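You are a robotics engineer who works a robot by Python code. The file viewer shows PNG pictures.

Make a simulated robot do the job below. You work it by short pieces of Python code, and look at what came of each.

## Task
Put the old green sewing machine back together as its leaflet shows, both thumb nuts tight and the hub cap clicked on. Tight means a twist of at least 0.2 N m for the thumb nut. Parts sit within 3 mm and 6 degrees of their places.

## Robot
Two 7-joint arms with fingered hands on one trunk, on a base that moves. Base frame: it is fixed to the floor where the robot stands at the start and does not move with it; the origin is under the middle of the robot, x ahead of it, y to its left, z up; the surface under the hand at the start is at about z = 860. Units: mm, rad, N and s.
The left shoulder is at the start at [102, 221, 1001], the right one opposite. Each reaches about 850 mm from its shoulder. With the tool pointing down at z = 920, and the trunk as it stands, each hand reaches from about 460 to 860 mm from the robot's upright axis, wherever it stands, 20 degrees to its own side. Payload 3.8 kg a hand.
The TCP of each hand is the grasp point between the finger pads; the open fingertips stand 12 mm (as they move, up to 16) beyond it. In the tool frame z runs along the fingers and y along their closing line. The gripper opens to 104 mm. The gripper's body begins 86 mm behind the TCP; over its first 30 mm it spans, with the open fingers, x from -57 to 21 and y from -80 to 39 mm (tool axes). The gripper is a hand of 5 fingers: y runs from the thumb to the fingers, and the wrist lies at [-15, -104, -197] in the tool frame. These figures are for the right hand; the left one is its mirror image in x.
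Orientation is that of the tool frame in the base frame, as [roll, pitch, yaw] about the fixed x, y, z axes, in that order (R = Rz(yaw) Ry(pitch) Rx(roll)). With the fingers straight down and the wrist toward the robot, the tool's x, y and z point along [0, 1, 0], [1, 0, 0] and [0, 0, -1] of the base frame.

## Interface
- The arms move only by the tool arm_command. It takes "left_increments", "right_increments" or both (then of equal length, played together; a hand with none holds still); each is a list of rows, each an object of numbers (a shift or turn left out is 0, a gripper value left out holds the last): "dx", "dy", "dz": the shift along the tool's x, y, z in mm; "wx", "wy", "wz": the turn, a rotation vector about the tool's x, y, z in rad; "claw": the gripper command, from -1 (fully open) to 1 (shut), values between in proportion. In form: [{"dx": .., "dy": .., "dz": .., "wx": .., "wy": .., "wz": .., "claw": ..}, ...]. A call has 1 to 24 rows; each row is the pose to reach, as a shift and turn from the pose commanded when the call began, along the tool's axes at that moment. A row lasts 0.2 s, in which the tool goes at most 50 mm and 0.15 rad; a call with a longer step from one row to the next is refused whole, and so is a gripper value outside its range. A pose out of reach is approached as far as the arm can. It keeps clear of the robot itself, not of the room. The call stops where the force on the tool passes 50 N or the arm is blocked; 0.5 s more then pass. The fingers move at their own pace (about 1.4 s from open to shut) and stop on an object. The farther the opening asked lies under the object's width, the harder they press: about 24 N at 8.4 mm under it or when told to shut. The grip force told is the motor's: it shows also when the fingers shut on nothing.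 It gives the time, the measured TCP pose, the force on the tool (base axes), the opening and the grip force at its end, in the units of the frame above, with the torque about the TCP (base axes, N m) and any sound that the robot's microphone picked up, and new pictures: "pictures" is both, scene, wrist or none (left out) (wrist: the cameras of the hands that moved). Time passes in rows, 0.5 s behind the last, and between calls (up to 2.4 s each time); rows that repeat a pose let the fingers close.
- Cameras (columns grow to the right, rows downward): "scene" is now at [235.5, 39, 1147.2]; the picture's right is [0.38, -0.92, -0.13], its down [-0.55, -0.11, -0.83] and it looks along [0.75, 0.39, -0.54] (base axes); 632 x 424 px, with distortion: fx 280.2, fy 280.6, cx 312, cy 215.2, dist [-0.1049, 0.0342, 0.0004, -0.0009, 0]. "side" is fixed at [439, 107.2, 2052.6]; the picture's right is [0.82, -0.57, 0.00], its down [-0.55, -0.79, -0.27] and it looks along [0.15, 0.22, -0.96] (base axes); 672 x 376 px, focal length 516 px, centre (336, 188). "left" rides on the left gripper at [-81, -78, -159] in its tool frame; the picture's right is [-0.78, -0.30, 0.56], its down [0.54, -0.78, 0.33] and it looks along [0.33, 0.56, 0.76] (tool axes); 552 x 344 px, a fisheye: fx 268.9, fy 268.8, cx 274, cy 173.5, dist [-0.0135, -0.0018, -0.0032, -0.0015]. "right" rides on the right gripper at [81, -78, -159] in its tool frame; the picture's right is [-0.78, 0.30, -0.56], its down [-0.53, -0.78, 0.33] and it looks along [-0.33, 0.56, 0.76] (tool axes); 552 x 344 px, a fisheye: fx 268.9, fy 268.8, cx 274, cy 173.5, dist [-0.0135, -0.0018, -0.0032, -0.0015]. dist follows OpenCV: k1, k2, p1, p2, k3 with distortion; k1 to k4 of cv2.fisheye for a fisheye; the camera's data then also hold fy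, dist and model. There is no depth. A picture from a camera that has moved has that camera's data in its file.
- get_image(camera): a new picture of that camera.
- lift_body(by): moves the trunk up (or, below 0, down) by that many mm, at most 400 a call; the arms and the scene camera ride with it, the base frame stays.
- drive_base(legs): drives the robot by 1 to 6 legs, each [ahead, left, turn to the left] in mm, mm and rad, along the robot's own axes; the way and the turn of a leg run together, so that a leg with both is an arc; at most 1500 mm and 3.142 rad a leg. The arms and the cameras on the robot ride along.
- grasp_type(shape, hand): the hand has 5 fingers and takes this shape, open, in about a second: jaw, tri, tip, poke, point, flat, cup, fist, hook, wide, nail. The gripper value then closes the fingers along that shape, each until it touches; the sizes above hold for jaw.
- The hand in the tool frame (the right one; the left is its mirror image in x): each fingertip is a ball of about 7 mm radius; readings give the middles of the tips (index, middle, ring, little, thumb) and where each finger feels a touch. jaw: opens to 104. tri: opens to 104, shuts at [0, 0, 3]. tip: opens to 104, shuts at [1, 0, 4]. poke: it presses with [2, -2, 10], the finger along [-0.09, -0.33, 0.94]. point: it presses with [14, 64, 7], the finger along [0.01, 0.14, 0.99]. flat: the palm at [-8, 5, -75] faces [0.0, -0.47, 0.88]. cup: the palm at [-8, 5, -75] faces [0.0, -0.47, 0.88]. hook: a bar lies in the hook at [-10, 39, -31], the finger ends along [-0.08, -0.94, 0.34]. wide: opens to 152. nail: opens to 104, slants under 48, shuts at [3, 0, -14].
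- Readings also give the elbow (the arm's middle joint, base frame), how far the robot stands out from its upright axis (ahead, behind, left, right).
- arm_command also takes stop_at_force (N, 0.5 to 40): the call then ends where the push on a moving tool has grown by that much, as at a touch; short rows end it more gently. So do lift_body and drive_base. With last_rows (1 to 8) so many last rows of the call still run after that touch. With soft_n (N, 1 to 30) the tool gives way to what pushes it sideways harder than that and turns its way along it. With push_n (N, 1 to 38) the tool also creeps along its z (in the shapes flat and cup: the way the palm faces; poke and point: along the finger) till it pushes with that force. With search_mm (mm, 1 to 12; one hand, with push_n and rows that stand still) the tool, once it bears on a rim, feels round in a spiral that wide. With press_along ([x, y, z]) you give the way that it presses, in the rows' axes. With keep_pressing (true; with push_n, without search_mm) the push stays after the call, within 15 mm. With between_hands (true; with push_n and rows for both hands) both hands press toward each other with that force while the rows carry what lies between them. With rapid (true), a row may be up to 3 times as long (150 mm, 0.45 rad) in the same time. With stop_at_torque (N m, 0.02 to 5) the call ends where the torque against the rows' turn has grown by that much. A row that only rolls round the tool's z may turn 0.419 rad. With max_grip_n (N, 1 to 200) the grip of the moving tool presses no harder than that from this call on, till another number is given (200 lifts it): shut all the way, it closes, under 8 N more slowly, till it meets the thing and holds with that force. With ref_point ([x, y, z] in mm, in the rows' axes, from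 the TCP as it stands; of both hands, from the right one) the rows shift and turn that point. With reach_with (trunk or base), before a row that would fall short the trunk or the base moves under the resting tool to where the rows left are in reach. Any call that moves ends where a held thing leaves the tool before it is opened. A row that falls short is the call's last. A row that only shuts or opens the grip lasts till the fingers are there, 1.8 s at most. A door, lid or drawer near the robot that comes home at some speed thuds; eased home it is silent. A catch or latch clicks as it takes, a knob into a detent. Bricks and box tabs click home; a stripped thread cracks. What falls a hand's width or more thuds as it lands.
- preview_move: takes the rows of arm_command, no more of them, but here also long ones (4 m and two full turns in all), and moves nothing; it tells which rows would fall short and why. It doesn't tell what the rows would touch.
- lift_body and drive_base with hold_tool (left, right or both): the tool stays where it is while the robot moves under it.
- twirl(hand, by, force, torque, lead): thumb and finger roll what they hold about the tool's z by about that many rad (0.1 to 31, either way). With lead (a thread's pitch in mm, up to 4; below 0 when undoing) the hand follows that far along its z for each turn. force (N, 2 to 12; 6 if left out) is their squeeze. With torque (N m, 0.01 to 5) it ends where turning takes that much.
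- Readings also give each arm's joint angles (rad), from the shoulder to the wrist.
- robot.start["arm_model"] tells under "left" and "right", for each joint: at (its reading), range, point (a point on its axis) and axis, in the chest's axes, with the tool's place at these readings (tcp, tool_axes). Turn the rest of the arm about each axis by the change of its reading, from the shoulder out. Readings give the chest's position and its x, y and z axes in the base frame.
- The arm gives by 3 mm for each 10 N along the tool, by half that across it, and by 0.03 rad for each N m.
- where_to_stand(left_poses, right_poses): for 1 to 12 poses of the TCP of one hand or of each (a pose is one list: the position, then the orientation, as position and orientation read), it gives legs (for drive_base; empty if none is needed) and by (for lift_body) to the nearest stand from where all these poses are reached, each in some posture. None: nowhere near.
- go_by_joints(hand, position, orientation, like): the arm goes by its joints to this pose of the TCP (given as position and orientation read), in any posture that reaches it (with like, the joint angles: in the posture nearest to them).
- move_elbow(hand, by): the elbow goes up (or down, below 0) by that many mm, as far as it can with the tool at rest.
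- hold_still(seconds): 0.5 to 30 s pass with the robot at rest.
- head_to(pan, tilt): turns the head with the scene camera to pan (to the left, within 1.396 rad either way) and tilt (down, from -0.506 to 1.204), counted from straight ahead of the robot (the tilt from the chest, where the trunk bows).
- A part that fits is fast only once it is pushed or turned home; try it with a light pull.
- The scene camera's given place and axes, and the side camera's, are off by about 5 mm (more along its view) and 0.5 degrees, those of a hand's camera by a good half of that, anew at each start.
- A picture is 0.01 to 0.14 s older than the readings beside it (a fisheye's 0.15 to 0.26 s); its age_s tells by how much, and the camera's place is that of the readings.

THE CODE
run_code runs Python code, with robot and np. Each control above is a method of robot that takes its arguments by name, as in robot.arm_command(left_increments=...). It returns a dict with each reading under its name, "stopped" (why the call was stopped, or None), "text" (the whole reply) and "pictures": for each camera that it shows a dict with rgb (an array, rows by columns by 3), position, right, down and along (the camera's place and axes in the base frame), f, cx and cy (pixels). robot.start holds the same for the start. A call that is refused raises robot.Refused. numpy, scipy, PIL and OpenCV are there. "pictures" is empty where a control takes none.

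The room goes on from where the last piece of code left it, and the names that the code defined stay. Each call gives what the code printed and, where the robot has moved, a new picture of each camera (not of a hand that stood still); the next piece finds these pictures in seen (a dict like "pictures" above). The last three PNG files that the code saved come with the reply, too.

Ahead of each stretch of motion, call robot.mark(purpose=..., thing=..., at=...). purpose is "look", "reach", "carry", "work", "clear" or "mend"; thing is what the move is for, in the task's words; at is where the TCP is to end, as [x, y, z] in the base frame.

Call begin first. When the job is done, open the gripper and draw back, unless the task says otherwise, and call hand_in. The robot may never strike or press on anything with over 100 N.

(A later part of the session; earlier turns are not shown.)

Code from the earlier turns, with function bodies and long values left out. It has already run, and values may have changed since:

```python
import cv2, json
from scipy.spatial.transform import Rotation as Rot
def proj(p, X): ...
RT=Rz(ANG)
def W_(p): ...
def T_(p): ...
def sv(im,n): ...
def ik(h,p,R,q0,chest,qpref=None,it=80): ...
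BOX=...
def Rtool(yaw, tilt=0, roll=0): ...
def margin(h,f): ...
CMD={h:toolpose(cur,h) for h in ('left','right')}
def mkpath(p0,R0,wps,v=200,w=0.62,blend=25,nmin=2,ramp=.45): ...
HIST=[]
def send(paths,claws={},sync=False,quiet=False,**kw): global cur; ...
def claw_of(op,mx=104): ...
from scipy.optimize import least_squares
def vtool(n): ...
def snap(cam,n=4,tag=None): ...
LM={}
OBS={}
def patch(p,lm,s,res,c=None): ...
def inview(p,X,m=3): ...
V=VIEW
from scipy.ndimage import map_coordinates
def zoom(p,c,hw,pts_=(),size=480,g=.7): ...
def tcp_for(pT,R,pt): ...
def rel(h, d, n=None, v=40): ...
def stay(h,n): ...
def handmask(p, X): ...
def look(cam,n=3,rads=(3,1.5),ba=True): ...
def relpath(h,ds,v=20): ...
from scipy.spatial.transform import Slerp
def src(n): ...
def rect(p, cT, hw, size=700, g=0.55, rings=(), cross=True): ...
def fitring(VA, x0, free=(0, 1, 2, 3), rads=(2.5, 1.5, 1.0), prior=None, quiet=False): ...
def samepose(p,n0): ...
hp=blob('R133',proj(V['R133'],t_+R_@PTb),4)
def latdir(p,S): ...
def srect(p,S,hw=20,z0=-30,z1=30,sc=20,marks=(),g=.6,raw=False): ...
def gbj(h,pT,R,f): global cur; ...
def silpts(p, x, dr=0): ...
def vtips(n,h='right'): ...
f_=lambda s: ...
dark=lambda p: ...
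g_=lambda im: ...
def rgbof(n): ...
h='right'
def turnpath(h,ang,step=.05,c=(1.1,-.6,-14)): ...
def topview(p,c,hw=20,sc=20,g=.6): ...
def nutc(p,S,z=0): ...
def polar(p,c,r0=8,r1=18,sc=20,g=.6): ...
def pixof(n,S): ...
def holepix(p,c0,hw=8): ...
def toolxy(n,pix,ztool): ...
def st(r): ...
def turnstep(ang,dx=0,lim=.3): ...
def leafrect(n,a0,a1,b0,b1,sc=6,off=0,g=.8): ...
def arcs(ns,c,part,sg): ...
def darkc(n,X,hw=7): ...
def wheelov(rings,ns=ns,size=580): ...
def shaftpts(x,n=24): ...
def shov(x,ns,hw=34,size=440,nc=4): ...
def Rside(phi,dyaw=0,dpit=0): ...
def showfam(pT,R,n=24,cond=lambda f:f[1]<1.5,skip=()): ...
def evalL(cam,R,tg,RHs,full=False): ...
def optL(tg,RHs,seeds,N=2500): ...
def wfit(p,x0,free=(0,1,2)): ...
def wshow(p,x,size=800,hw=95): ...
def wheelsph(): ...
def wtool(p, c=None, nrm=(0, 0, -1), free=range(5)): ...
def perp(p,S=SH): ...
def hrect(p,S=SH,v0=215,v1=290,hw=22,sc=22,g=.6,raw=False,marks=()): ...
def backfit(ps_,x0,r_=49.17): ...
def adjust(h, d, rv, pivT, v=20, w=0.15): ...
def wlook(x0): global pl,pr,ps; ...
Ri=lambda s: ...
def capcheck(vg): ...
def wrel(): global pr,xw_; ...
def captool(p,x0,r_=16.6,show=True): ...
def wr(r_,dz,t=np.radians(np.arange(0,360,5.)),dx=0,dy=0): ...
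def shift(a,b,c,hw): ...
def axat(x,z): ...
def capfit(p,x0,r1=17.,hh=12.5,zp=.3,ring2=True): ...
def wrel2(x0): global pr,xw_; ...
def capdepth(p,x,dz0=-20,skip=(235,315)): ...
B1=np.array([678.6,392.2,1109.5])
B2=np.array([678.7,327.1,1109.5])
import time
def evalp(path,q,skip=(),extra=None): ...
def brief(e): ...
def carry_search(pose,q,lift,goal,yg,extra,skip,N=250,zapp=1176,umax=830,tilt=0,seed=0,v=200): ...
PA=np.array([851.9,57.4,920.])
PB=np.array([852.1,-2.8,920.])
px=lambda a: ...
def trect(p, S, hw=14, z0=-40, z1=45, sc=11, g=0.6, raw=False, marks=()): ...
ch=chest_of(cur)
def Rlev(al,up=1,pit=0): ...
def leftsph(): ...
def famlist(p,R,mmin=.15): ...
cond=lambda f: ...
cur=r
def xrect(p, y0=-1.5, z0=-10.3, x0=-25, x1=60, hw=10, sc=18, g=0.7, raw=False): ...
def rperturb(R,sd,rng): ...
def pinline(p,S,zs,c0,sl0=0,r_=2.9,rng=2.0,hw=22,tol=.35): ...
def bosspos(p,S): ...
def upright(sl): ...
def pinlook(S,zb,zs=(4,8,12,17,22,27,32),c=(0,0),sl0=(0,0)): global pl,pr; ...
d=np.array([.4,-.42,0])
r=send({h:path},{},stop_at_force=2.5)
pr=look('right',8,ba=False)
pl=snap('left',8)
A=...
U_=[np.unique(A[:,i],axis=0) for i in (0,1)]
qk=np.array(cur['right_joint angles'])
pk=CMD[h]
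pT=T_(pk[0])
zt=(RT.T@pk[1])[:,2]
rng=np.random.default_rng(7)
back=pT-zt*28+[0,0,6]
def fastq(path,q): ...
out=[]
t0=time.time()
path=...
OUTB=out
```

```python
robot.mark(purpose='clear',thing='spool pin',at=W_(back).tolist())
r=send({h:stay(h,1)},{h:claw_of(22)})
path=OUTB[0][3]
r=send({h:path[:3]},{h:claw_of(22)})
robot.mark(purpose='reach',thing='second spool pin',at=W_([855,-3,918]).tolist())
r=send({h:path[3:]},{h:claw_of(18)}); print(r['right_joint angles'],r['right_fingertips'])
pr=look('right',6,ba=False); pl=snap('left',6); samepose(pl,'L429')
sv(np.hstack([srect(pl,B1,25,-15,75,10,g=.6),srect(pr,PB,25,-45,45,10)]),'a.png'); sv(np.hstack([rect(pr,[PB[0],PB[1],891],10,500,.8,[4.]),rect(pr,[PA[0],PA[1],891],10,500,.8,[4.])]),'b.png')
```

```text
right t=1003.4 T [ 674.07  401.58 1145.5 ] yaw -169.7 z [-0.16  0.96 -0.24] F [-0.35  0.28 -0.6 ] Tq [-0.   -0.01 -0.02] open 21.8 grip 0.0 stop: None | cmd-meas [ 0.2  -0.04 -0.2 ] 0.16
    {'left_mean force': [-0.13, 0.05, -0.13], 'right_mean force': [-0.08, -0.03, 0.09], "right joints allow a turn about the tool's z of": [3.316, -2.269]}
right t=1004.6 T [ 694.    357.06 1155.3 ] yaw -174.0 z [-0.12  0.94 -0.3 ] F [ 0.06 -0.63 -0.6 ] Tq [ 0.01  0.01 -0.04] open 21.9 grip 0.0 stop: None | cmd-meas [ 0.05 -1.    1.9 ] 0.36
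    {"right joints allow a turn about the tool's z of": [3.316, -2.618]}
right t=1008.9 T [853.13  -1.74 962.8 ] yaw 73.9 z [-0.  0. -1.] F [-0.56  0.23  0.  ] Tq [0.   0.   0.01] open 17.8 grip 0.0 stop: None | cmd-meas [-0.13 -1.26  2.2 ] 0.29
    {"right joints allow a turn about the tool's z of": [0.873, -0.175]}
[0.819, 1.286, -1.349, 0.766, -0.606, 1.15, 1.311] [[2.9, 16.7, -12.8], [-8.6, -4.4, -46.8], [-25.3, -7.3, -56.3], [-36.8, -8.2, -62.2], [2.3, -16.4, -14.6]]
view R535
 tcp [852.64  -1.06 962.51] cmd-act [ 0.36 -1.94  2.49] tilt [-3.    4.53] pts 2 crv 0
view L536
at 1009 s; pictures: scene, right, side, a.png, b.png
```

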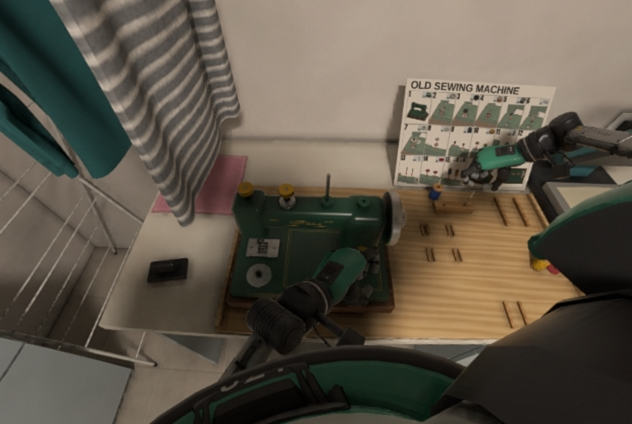

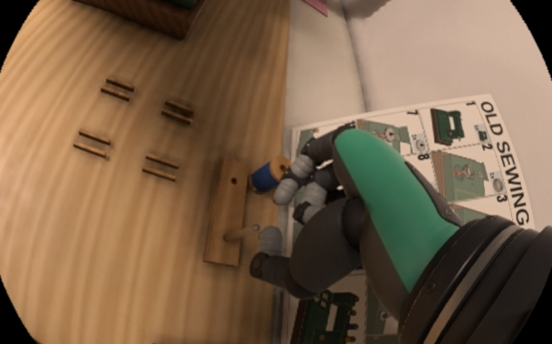

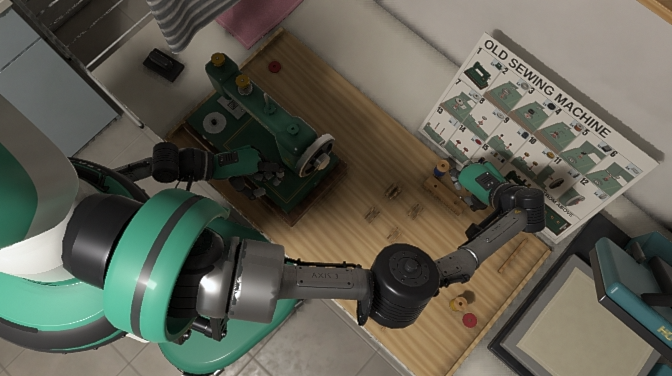

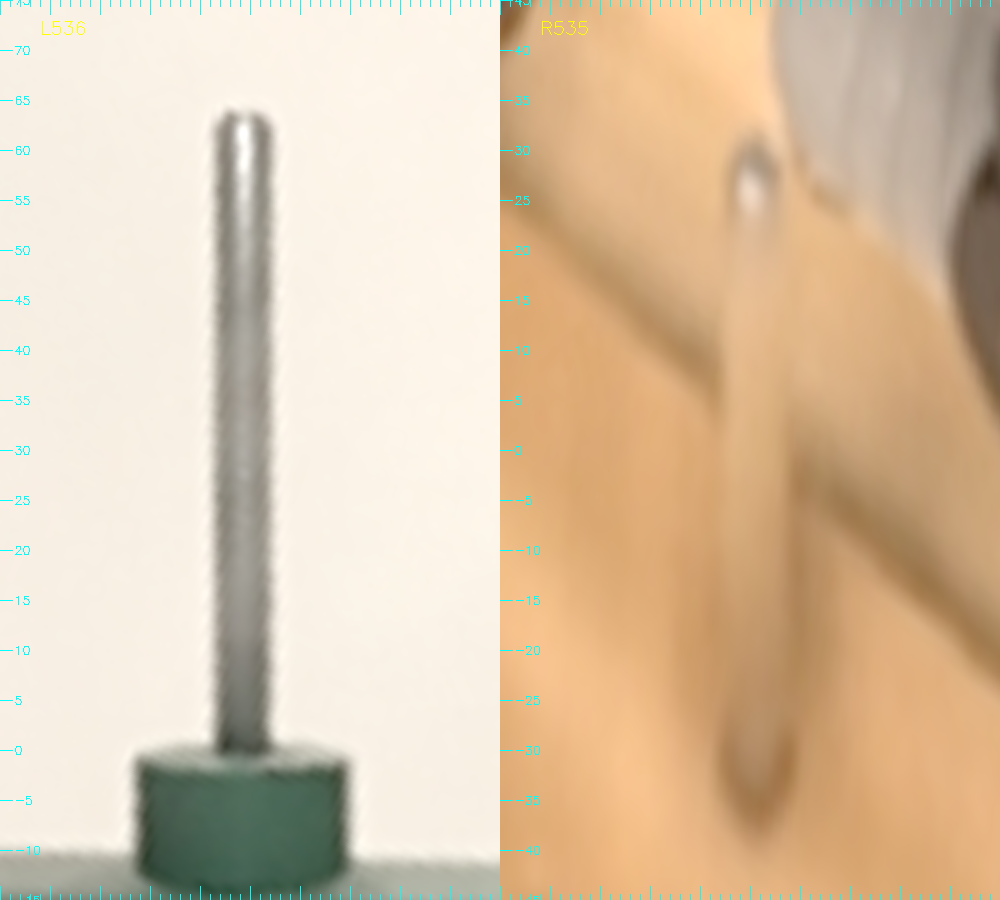

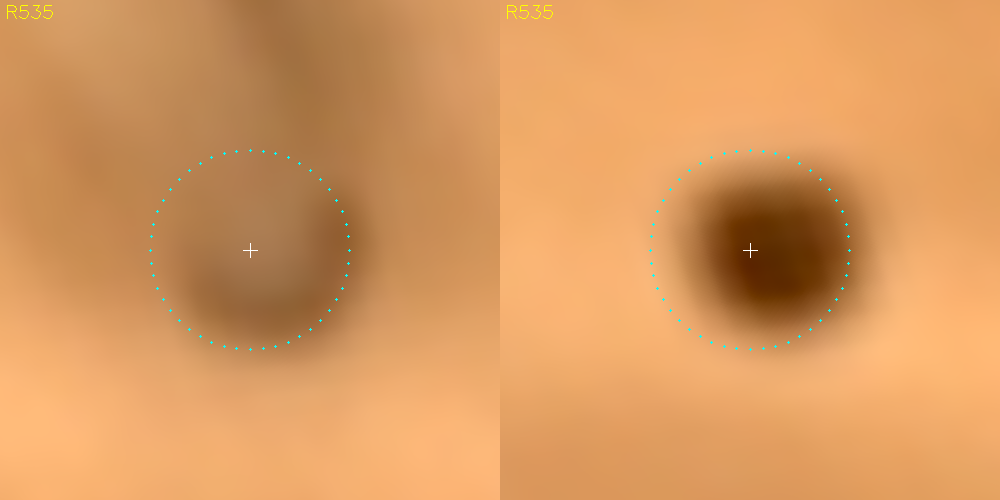

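```python
t_,R_=vtool(pr['name']); PBv=np.array([852.0,-3.4,932.]); BP=np.array([3.1,-1.35,-14.5])
d=PBv-T_(t_+R_@BP); print(d)
path=relpath(h,[[d[0],d[1],-12],d],v=35)
r=send({h:path},{h:claw_of(15)}); print(r['right_fingertips'],r.get('right_touch'))
pr=look('right',10,ba=False); t_,R_=vtool(pr['name'])
sv(np.hstack([zoom(pr,[268,215],48,[],size=935,g=.6),trect(pr,BP[:2],20,marks=(-3,3))]),'a.png'); sv(np.hstack([rect(pr,[PB[0],PB[1],891],10,500,.8,[4.]),rect(pr,[PA[0],PA[1],891],10,500,.8,[4.])]),'b.png')
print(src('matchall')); print(len(OBS),[ (a,b) for a,b in OBS if b==pr['name']])
```

```text
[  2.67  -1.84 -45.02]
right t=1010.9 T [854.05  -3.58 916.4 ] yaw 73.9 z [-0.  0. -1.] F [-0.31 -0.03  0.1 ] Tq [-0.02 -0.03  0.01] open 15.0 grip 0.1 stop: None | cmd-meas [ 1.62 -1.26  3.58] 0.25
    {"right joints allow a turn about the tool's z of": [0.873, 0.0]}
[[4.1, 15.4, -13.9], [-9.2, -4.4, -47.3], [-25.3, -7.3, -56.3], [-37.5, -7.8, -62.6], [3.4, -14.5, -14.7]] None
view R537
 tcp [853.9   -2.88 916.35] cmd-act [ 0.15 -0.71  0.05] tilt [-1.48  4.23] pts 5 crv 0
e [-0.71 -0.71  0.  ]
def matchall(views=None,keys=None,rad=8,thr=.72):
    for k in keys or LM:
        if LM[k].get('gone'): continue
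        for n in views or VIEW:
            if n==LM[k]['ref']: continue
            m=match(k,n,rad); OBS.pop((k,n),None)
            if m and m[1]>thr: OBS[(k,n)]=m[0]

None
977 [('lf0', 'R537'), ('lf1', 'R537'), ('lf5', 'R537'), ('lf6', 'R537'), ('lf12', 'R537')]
at 1011 s; pictures: scene, right, side, a.png, b.png
```

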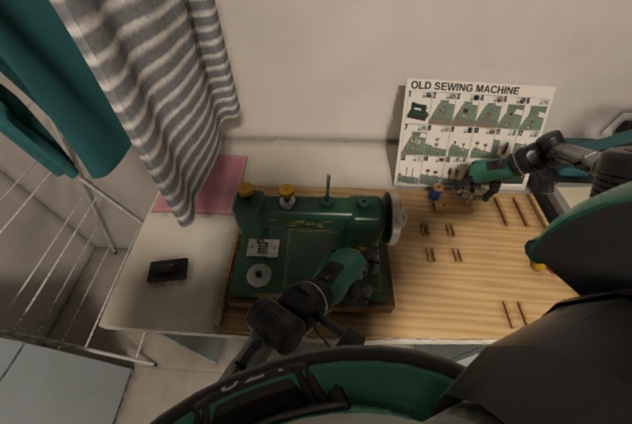

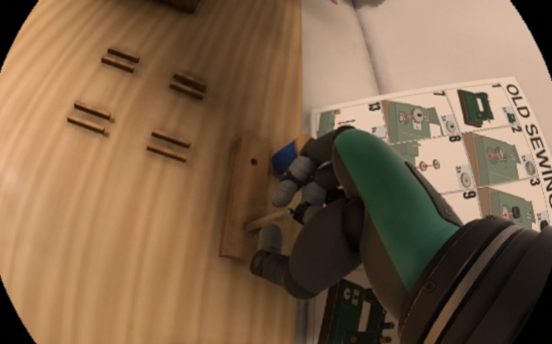

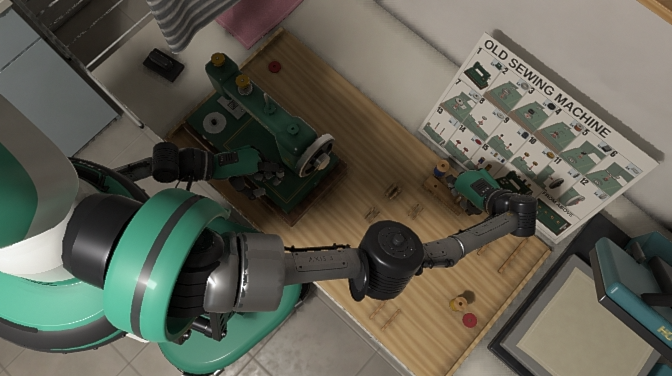

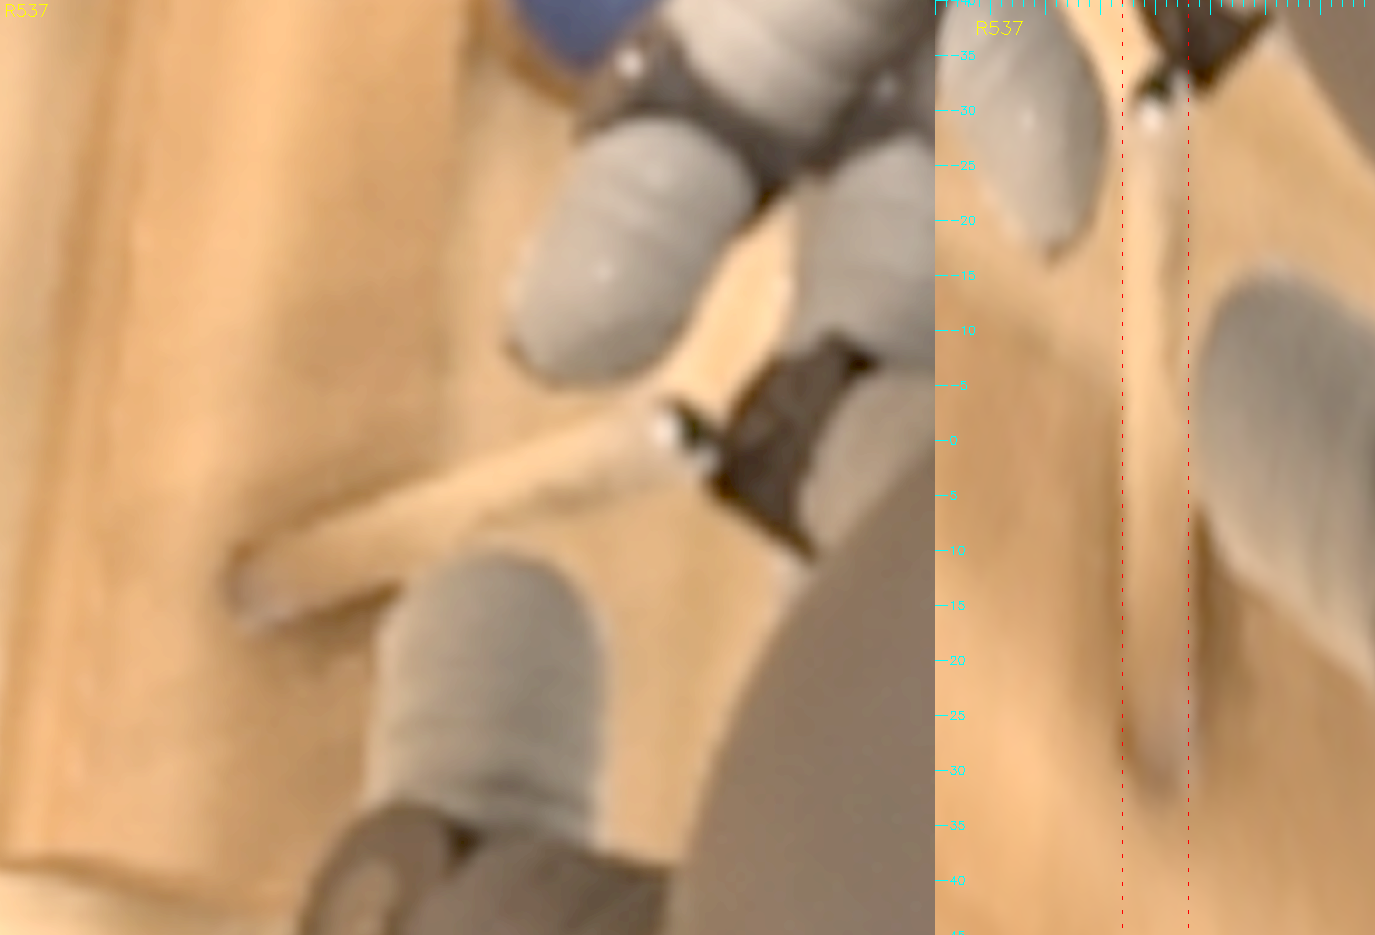

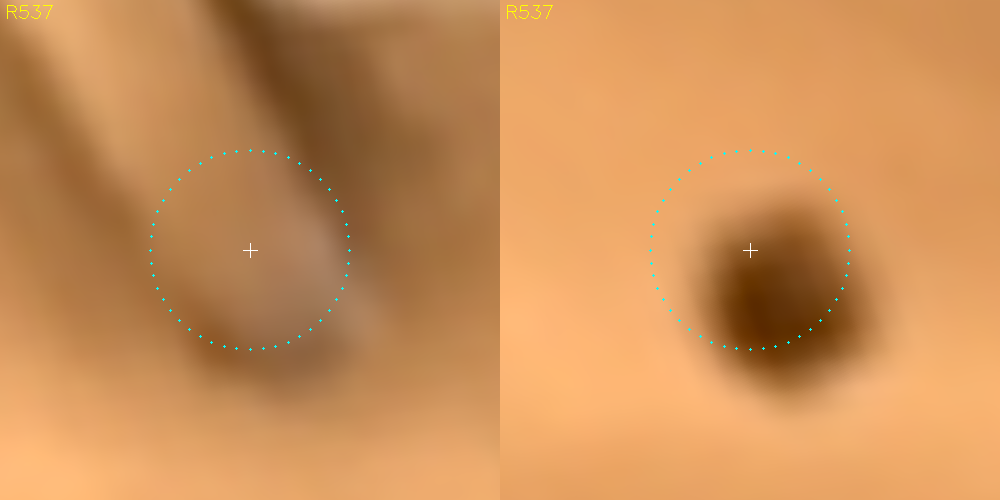

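```python
k=list(LM)[0]
import copy
def feats(pa,pb,cands,s=16,res=2,rad=4):
    out=[]
    for c,ex,ey in cands:
        lm=dict(p=W_(c),ex=W_(ex),ey=W_(ey),s=s)
        if not(inview(pa,lm['p'],14) and inview(pb,lm['p'],14)): continue
        if handmask(pa,lm['p'][None])[0] or handmask(pb,lm['p'][None])[0]: continue
        A=hp(patch(pa,lm,s+rad,res),7*res,0); B=hp(patch(pb,lm,s+rad,res),7*res,0); m=rad*res
        cc=cv2.matchTemplate(B,A[m:-m,m:-m],cv2.TM_CCOEFF_NORMED); j,i=np.unravel_index(cc.argmax(),cc.shape)
        if i in(0,cc.shape[1]-1) or j in(0,cc.shape[0]-1) or cc.max()<.75: continue
        f=lambda a,b,c:.5*(a-c)/(a-2*b+c)
        dx=(i+f(*cc[j,i-1:i+2])-m)/res; dy=(j+f(*cc[j-1:j+2,i])-m)/res
        out.append((np.array(c,float),proj(pb,lm['p']+dx*lm['ex']+dy*lm['ey']).ravel(),round(float(cc.max()),2),round(dx,2),round(dy,2)))
    return out
sv(np.hstack([rect(V[n],[740,90,880],150,580,.8) for n in ('R504','R535','R537')]),'a.png')
```

```text
at 1011 s; pictures: a.png
```

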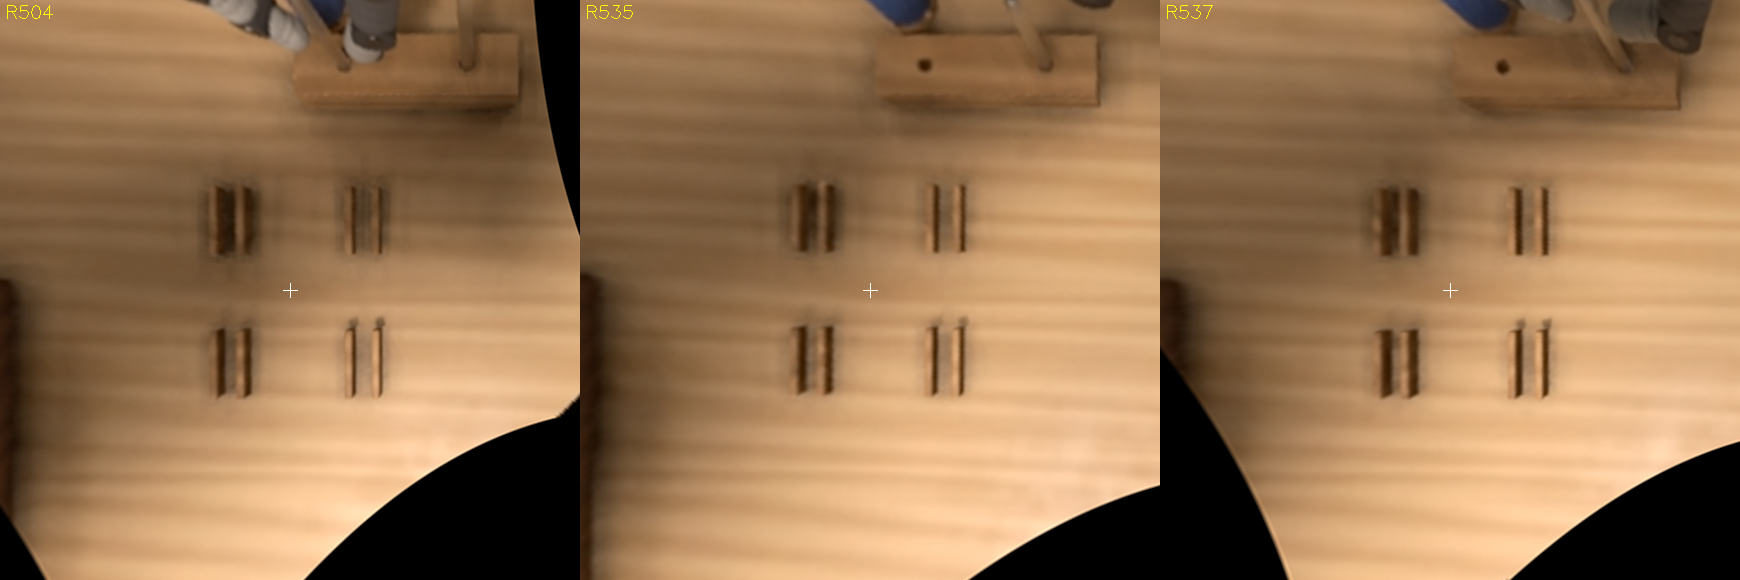

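```python
from scipy.ndimage import gaussian_filter
def planealign(na,nb,u0,u1,v0,v1,z=873,mask=(),st=1.):
    pa,pb=V[na],V[nb]; U,Vv=np.meshgrid(np.arange(u0,u1,st),np.arange(v0,v1,st),indexing='ij'); X=np.stack([U,Vv,0*U+z],-1)
    def samp(p,X):
        uv=proj(p,X.reshape(-1,3)@RT.T).reshape(U.shape+(2,)); I=map_coordinates(np.log(p['rgb'].astype(float).mean(2)+5),[uv[...,1],uv[...,0]],order=3,mode='nearest')
        okk=(np.hypot(uv[...,0]-274,uv[...,1]-173)<275)&(uv[...,1]>4)&(uv[...,1]<339)&(uv[...,0]>4)
        return gaussian_filter(I,1.0/st)-gaussian_filter(I,6/st),okk
    A,oa=samp(pa,X); B,ob=samp(pb,X); m=cv2.erode((oa&ob).astype(np.uint8),np.ones((25,25),np.uint8))>0
    for a,b,c,d in mask: m&=~((U>a)&(U<b)&(Vv>c)&(Vv<d))
    c=T_(pb['position'])
    def f(y):
        Xr=(X-c-y[:3])@Rot.from_rotvec(y[3:]/1000).as_matrix()+c
        return np.r_[(samp(pb,Xr)[0]-A)[m][::3]/.01/12,y[3:]/2.,y[1]/1.]
    so=least_squares(f,np.zeros(6),diff_step=None,x_scale=1.,loss='soft_l1',jac='3-point',method='trf',max_nfev=12) if False else None
    y=np.zeros(6)
    for it in range(6):
        r0=f(y); J=np.stack([(f(y+np.eye(6)[k]*.2)-f(y-np.eye(6)[k]*.2))/.4 for k in range(6)],1); y=y-np.linalg.lstsq(J,r0,rcond=None)[0]
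    print(nb,'vs',na,'camera correction',y.round(2),'sd',np.sqrt(np.diag(np.linalg.inv(J.T@J))).round(2),'rms',(np.std(r0[:-4])*12).round(2),m.sum()); return y
msk=[(675,805,25,145)]
y=planealign('R504','R537',600,825,-20,225,mask=msk); y2=planealign('R504','R535',600,825,-20,225,mask=msk); y3=planealign('R503','R504',600,825,-20,225,mask=msk)
```

```text
R537 vs R504 camera correction [ 0.85  0.19  1.11  0.22 -0.16  1.56] sd [0.48 0.61 0.5  1.74 1.88 1.13] rms 1.01 29375
R535 vs R504 camera correction [-0.4   0.37  0.23  0.99 -0.84  7.37] sd [0.55 0.6  0.55 1.69 1.88 1.09] rms 1.03 33263
R504 vs R503 camera correction [ 0.57 -0.73 -0.21 -0.14  0.6  -0.73] sd [0.45 0.52 0.44 1.69 1.85 1.08] rms 0.86 33263
at 1011 s; pictures: none, as the robot has not moved
```

```python
r=send({h:stay(h,1)},{h:1.0},max_grip_n=5); print(r['right_fingertips'],r.get('right_touch'))
pr=look('right',8,ba=False)
sv(np.hstack([zoom(pr,[268,215],48,[],size=935,g=.6),trect(pr,BP[:2],20,marks=(-3,3))]),'a.png')
```

```text
right t=1012.0 T [854.07  -3.49 916.6 ] yaw 73.9 z [-0.  0. -1.] F [ 0.36  0.23 -0.1 ] Tq [0.01 0.01 0.  ] open 4.3 grip 4.8 stop: None | cmd-meas [-0.02 -0.1  -0.2 ] 0.0
    {'left_mean force': [0.09, -0.13, -0.04], 'right_mean force': [-0.24, 0.35, 0.04], 'right_touch': [[3.8, 1.1, -11.7], None, None, None, [2.7, -4.7, -15.7]], "right joints allow a turn about the tool's z of": [0.873, 0.0]}
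[[4.3, 7.0, -14.0], [-8.6, -3.6, -50.6], [-25.5, -6.8, -57.8], [-35.0, -7.2, -64.2], [1.9, -10.9, -16.3]] [[3.8, 1.1, -11.7], None, None, None, [2.7, -4.7, -15.7]]
view R538
 tcp [853.68  -3.33 916.4 ] cmd-act [ 0.37 -0.25  0.  ] tilt [-1.81  3.42] pts 5 crv 0
e [-0.71 -0.71  0.  ]
at 1012 s; pictures: scene, right, side, a.png
```

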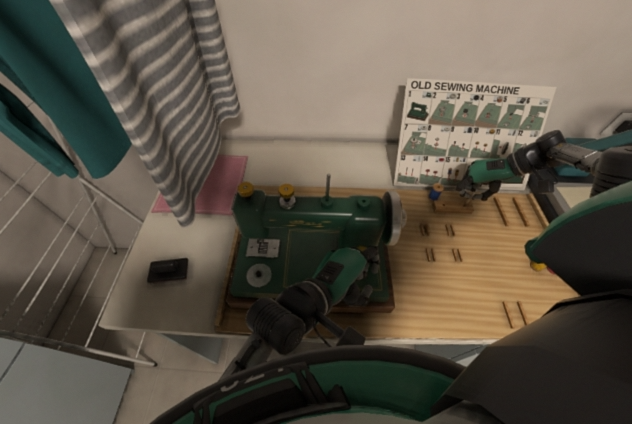

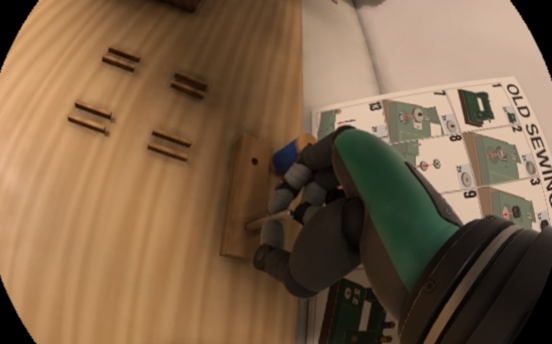

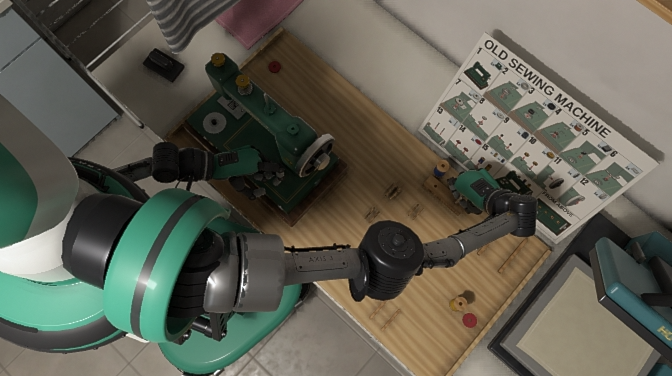

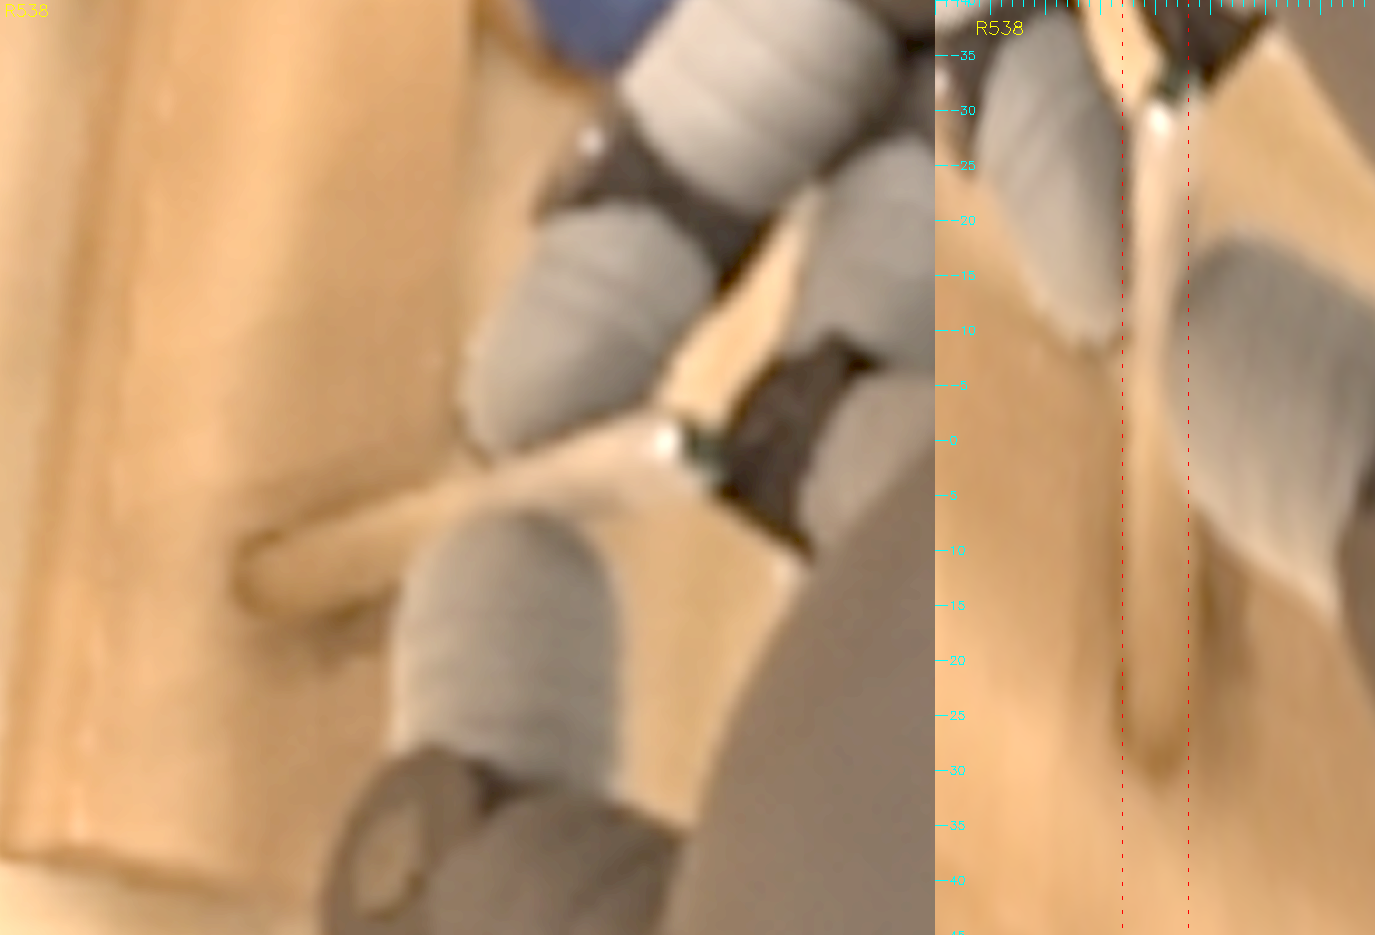

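```python
PINX=[[3,-1.8,42,3.5],[3,-1.8,20,3.5],[3,-1.8,0,3.5]]
qk=np.array(cur['right_joint angles']); pk=CMD[h]; pT=T_(pk[0]); rng=np.random.default_rng(9); out=[]
lift=mkpath(*pk,[(W_(pT+[0,0,24]),None)],v=40,ramp=.3)[:-1]; ql=fastq(lift,qk)[-1]
for i in range(200):
    yb=rng.choice([98,104,110]); RB=Rtool(yb); goal=tcp_for(B2+[0,0,11],RB,np.array([3,-1.8,44.5]))
    m1=np.array([rng.uniform(780,850),rng.uniform(120,240),rng.uniform(1060,1170)]); y1=rng.uniform(80,112)
    m2=np.array([rng.uniform(720,790),rng.uniform(260,320),rng.uniform(1172,1190)]); y2=rng.uniform(98,115)
    wp=[(pT+[0,0,48],pk[1]),(m1,Rtool(y1)),(m2,Rtool(y2)),(goal+[8,-5,10],RB),(goal,RB)]
    path=mkpath(*lift[-1],[(W_(a),b) for a,b in wp],v=170,w=.5,blend=25,ramp=.5); Q=fastq(path,ql)
    if Q is None or Q[:,1].max()>1.48: continue
    e=evalp(path[1:-3],Q[0],('pinB','block'),PINX); mg=min(margin(h,q) for q in Q); stp=np.abs(np.diff(Q,axis=0)).max()
    out.append((stp*4+max(0,.35-mg)*4+max(0,20-e['hc'][0])/5+len(path)/15+max(0,Q[:,1].max()-1.3)*4,wp,brief(e),path,yb,round(mg,2),Q[-1].round(2),Q[:,1].max().round(2)))
out.sort(key=lambda a:a[0]); print(len(out))
for c,wp,e,path,yb,mg,qe,q2 in out[:5]: print(round(c,2),yb,[a.round().tolist() for a,b in wp],e,len(path),mg,qe,q2)
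OUTC=out
```

```text
45
2.36 110 [[854.0, -4.0, 964.0], [812.0, 158.0, 1064.0], [766.0, 279.0, 1184.0], [689.0, 325.0, 1175.0], [681.0, 330.0, 1165.0]] {'Q': [1.23, 1.41, -1.21, 1.95, -1.05, 1.28, 2.05], 'ok': True, 'mg': 0.57, 'ca': 123.2, 'stp': 0.13, 'hc': (26.4, 'wheel', 28), 'q2': 1.41, 'n': 15} 19 0.39 [ 1.2   1.44 -1.24  2.12 -1.11  1.16  2.18] 1.44
2.37 110 [[854.0, -4.0, 964.0], [832.0, 203.0, 1064.0], [783.0, 280.0, 1185.0], [689.0, 325.0, 1175.0], [681.0, 330.0, 1165.0]] {'Q': [1.26, 1.39, -1.24, 1.92, -1.05, 1.29, 2.04], 'ok': True, 'mg': 0.59, 'ca': 124.5, 'stp': 0.15, 'hc': (27.5, 'wheel', 28), 'q2': 1.39, 'n': 14} 18 0.39 [ 1.23  1.44 -1.27  2.12 -1.11  1.16  2.17] 1.44
2.38 110 [[854.0, -4.0, 964.0], [810.0, 185.0, 1071.0], [750.0, 311.0, 1181.0], [689.0, 325.0, 1175.0], [681.0, 330.0, 1165.0]] {'Q': [1.23, 1.41, -1.22, 1.97, -1.1, 1.21, 2.18], 'ok': True, 'mg': 0.54, 'ca': 123.8, 'stp': 0.15, 'hc': (27.9, 'wheel', 28), 'q2': 1.41, 'n': 14} 18 0.39 [ 1.2   1.44 -1.24  2.12 -1.11  1.16  2.18] 1.44
2.38 110 [[854.0, -4.0, 964.0], [837.0, 132.0, 1080.0], [785.0, 310.0, 1172.0], [689.0, 325.0, 1175.0], [681.0, 330.0, 1165.0]] {'Q': [1.25, 1.36, -1.25, 1.92, -1.08, 1.25, 2.1], 'ok': True, 'mg': 0.57, 'ca': 123.2, 'stp': 0.14, 'hc': (34.6, 'pillar', 28), 'q2': 1.36, 'n': 15} 19 0.39 [ 1.23  1.44 -1.27  2.12 -1.11  1.16  2.17] 1.44
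2.38 110 [[854.0, -4.0, 964.0], [839.0, 194.0, 1142.0], [774.0, 305.0, 1178.0], [689.0, 325.0, 1175.0], [681.0, 330.0, 1165.0]] {'Q': [1.25, 1.39, -1.24, 1.95, -1.09, 1.22, 2.14], 'ok': True, 'mg': 0.52, 'ca': 123.3, 'stp': 0.14, 'hc': (33.7, 'wheel', 28), 'q2': 1.39, 'n': 15} 19 0.39 [ 1.22  1.44 -1.26  2.12 -1.11  1.16  2.18] 1.44
at 1012 s; pictures: none, as the robot has not moved
```

```python
path=lift+OUTC[2][3]; print(len(path),brief(evalp(path[-6:],fastq(path,qk)[-7],(),PINX)))
robot.mark(purpose='carry',thing='second spool pin',at=W_([681,330,1142]).tolist())
r=send({h:path},{}); print(r['right_fingertips'],r.get('right_touch'),r.get('heard'),r['right_joint angles'])
pr=look('right',6,ba=False); pl=snap('left',6); samepose(pl,'L429')
sv(np.hstack([srect(p_,B2,25,-15,95,9,g=.6) for p_ in (pr,pl)]+[trect(pr,BP[:2],20,-45,65,9,marks=(-3,3))]),'b.png')
```

```text
22 {'Q': [1.2, 1.44, -1.24, 2.12, -1.11, 1.16, 2.18], 'ok': True, 'mg': 0.39, 'ca': 213.6, 'stp': 0.12, 'hc': (9.5, 'boss2', 28), 'q2': 1.44, 'n': 6}
right t=1016.9 T [ 681.48  329.04 1164.6 ] yaw 110.2 z [-0.01  0.   -1.  ] F [ 0.06  0.7  -0.2 ] Tq [-0.03 -0.01 -0.01] open 1.2 grip 5.7 stop: None | cmd-meas [-0.58  0.78  0.4 ] 0.32
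    {'right_touch': [[3.5, 1.3, -13.9], None, None, None, [2.9, -4.0, -14.4]], "right joints allow a turn about the tool's z of": [0.524, -3.84]}
[[4.2, 5.5, -13.0], [-9.3, -3.2, -57.2], [-25.5, -5.3, -63.8], [-37.0, -6.5, -68.1], [3.0, -9.8, -15.6]] [[3.5, 1.3, -13.9], None, None, None, [2.9, -4.0, -14.4]] None [1.206, 1.44, -1.236, 2.122, -1.103, 1.168, 2.175]
view R539
 tcp [ 679.6   329.52 1164.59] cmd-act [1.3  0.3  0.41] tilt [-4.4   1.04] pts 1 crv 0
view L540
e [-0.71 -0.71  0.  ]
at 1017 s; pictures: scene, right, side, b.png
```

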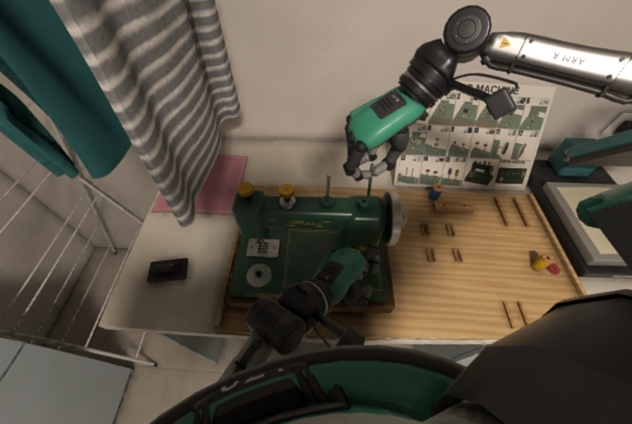

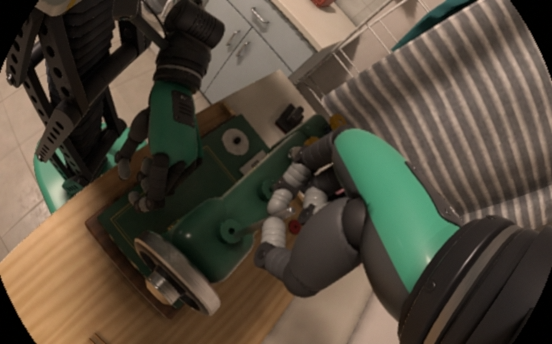

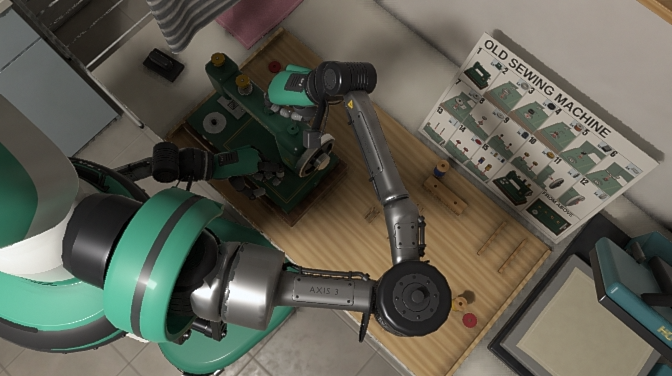

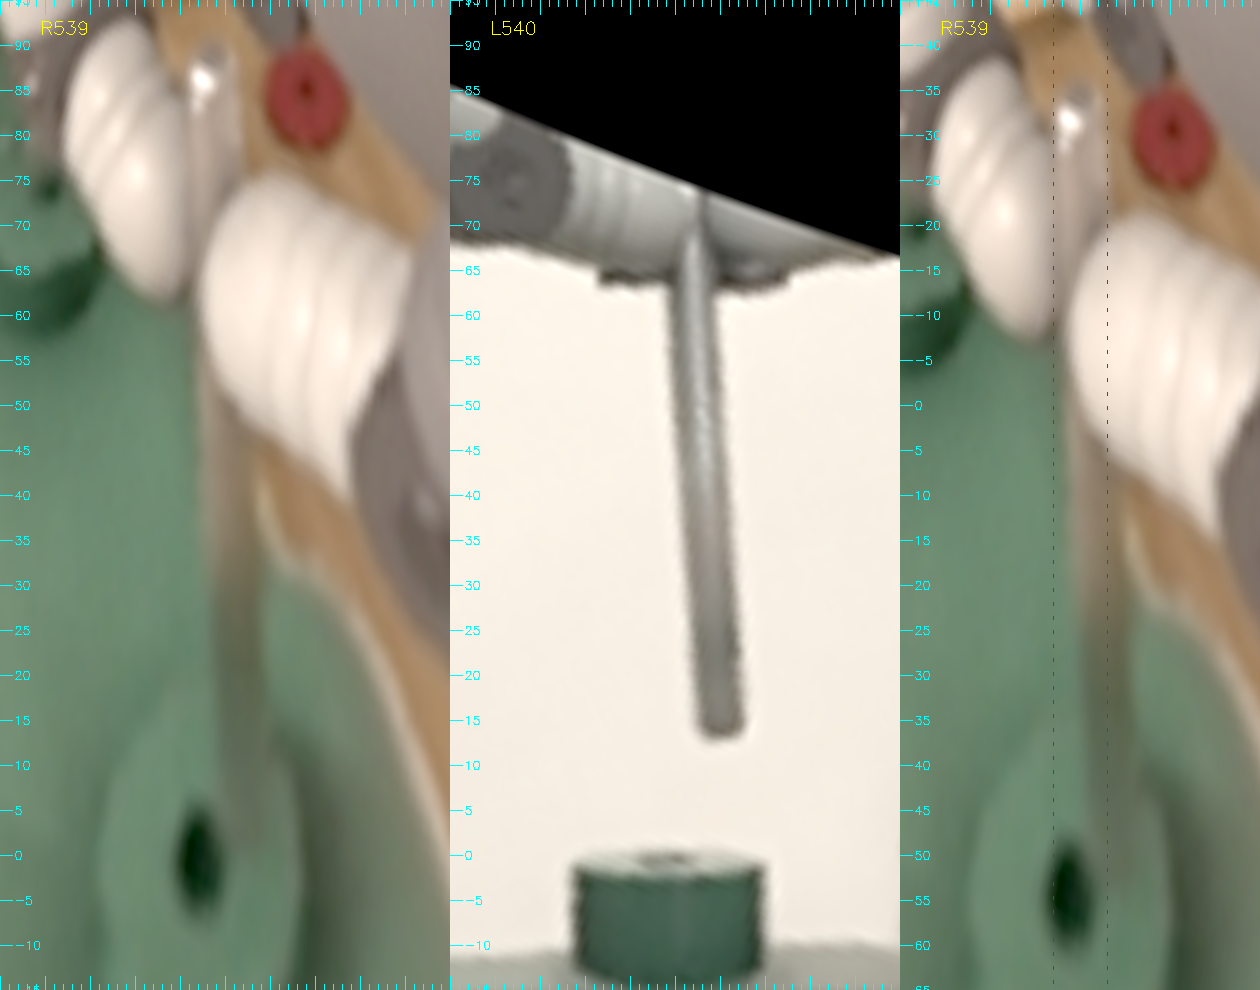

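```python
def line3(S,ps_,lines,offs,zs):
    # each view: line s=a+b*z in its srect plane; offs (ds,dz) of the hole in that view
    Ns=[];Ds=[]
    for p,(a,b),(ds,dz) in zip(ps_,lines,offs):
        e=latdir(p,S); c=T_(p['position'])-S-e*ds-[0,0,dz]; P1=e*(a-ds)+[0,0,-dz]; P2=P1+e*b*50+[0,0,50]; n=np.cross(P1-c,P2-c); n/=np.linalg.norm(n); Ns.append(n); Ds.append(n@c)
    Ns=np.array(Ns); Ds=np.array(Ds); f=lambda z:np.linalg.solve(Ns[:,:2],Ds-Ns[:,2]*z)
    return np.r_[f(zs+1)-f(zs),0],np.r_[f(zs),0]
def holesz(p,S,r_=3):
    x=fitring({p['name']:[(0,360,1)]},[S[0],S[1],S[2],r_],free=(0,1,3),rads=(4,2.5,1.5,1),quiet=True); return x
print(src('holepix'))
lr=pinline(pr,B2,[8,14,20,26,32,38,44],2.0,-.05,2.9); ll=pinline(pl,B2,[17,22,28,34,40,46,52,58],4.9,-.06,2.7); bl=bosspos(pl,B2); print(bl)
sl,e_=line3(B2,(pr,pl),(lr,ll),((-2.9,-.7),(bl[0],0)),13); print(np.degrees(np.arctan(sl)),e_)
```

```text
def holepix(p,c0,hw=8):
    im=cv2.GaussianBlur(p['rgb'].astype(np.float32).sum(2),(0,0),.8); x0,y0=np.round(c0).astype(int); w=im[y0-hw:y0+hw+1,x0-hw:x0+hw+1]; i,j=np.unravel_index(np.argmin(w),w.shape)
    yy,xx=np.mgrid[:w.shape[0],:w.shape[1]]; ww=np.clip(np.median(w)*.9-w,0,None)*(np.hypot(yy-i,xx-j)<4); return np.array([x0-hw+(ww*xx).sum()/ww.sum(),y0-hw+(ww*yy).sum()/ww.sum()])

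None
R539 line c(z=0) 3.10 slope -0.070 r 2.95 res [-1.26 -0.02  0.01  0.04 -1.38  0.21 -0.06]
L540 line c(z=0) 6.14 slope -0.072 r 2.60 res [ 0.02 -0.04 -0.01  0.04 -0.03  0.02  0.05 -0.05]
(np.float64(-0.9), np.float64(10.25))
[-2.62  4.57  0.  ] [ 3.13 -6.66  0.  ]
at 1017 s; pictures: none, as the robot has not moved
```

```python
sl,e_=line3(B2,(pr,pl),((2.6,-.05),ll),((-2.9,-.7),(bl[0],0)),13); print(np.degrees(np.arctan(sl)),e_)
end=B2+e_+[0,0,13]; off=T_(CMD[h][0]-vtool(pr['name'])[0])
path=adjust(h,-e_+[0,0,-7.5],upright(sl),end+off,v=20,w=.15); e=evalp(path,cur['right_joint angles']); print(brief(e))
assert e['ok'] and e['hc'][0]>8
r=send({h:path},{}); print(r.get('right_touch'),r.get('heard'))
pr=look('right',6,ba=False); pl=snap('left',6); samepose(pl,'L429')
sv(np.hstack([srect(p_,B2,16,-12,85,12,g=.6) for p_ in (pr,pl)]),'b.png'); sv(srect(pr,B2,16,-22,30,24,g=.9),'a.png')
```

```text
[-1.39  4.38  0.  ] [ 2.71 -6.59  0.  ]
{'Q': [1.17, 1.47, -1.25, 2.11, -1.03, 1.1, 2.08], 'ok': True, 'mg': 0.39, 'ca': 205.9, 'stp': 0.03, 'hc': (26.2, 'pin1', 15), 'q2': 1.47, 'n': 4}
right t=1017.9 T [ 679.94  331.75 1158.8 ] yaw 110.2 z [-0.02  0.07 -1.  ] F [ 0.2  -0.04  0.4 ] Tq [0.   0.   0.01] open 1.2 grip 5.1 stop: None | cmd-meas [-0.72  1.42 -0.7 ] 0.2
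    {'right_touch': [[4.5, 1.0, -13.6], None, None, None, [2.4, -3.4, -14.9]], "right joints allow a turn about the tool's z of": [0.698, -3.84]}
[[4.5, 1.0, -13.6], None, None, None, [2.4, -3.4, -14.9]] None
view R541
 tcp [ 679.    331.96 1159.04] cmd-act [ 0.22  1.21 -0.95] tilt [-23.96  74.61] pts 0 crv 0
view L542
at 1018 s; pictures: scene, right, side, b.png, a.png
```

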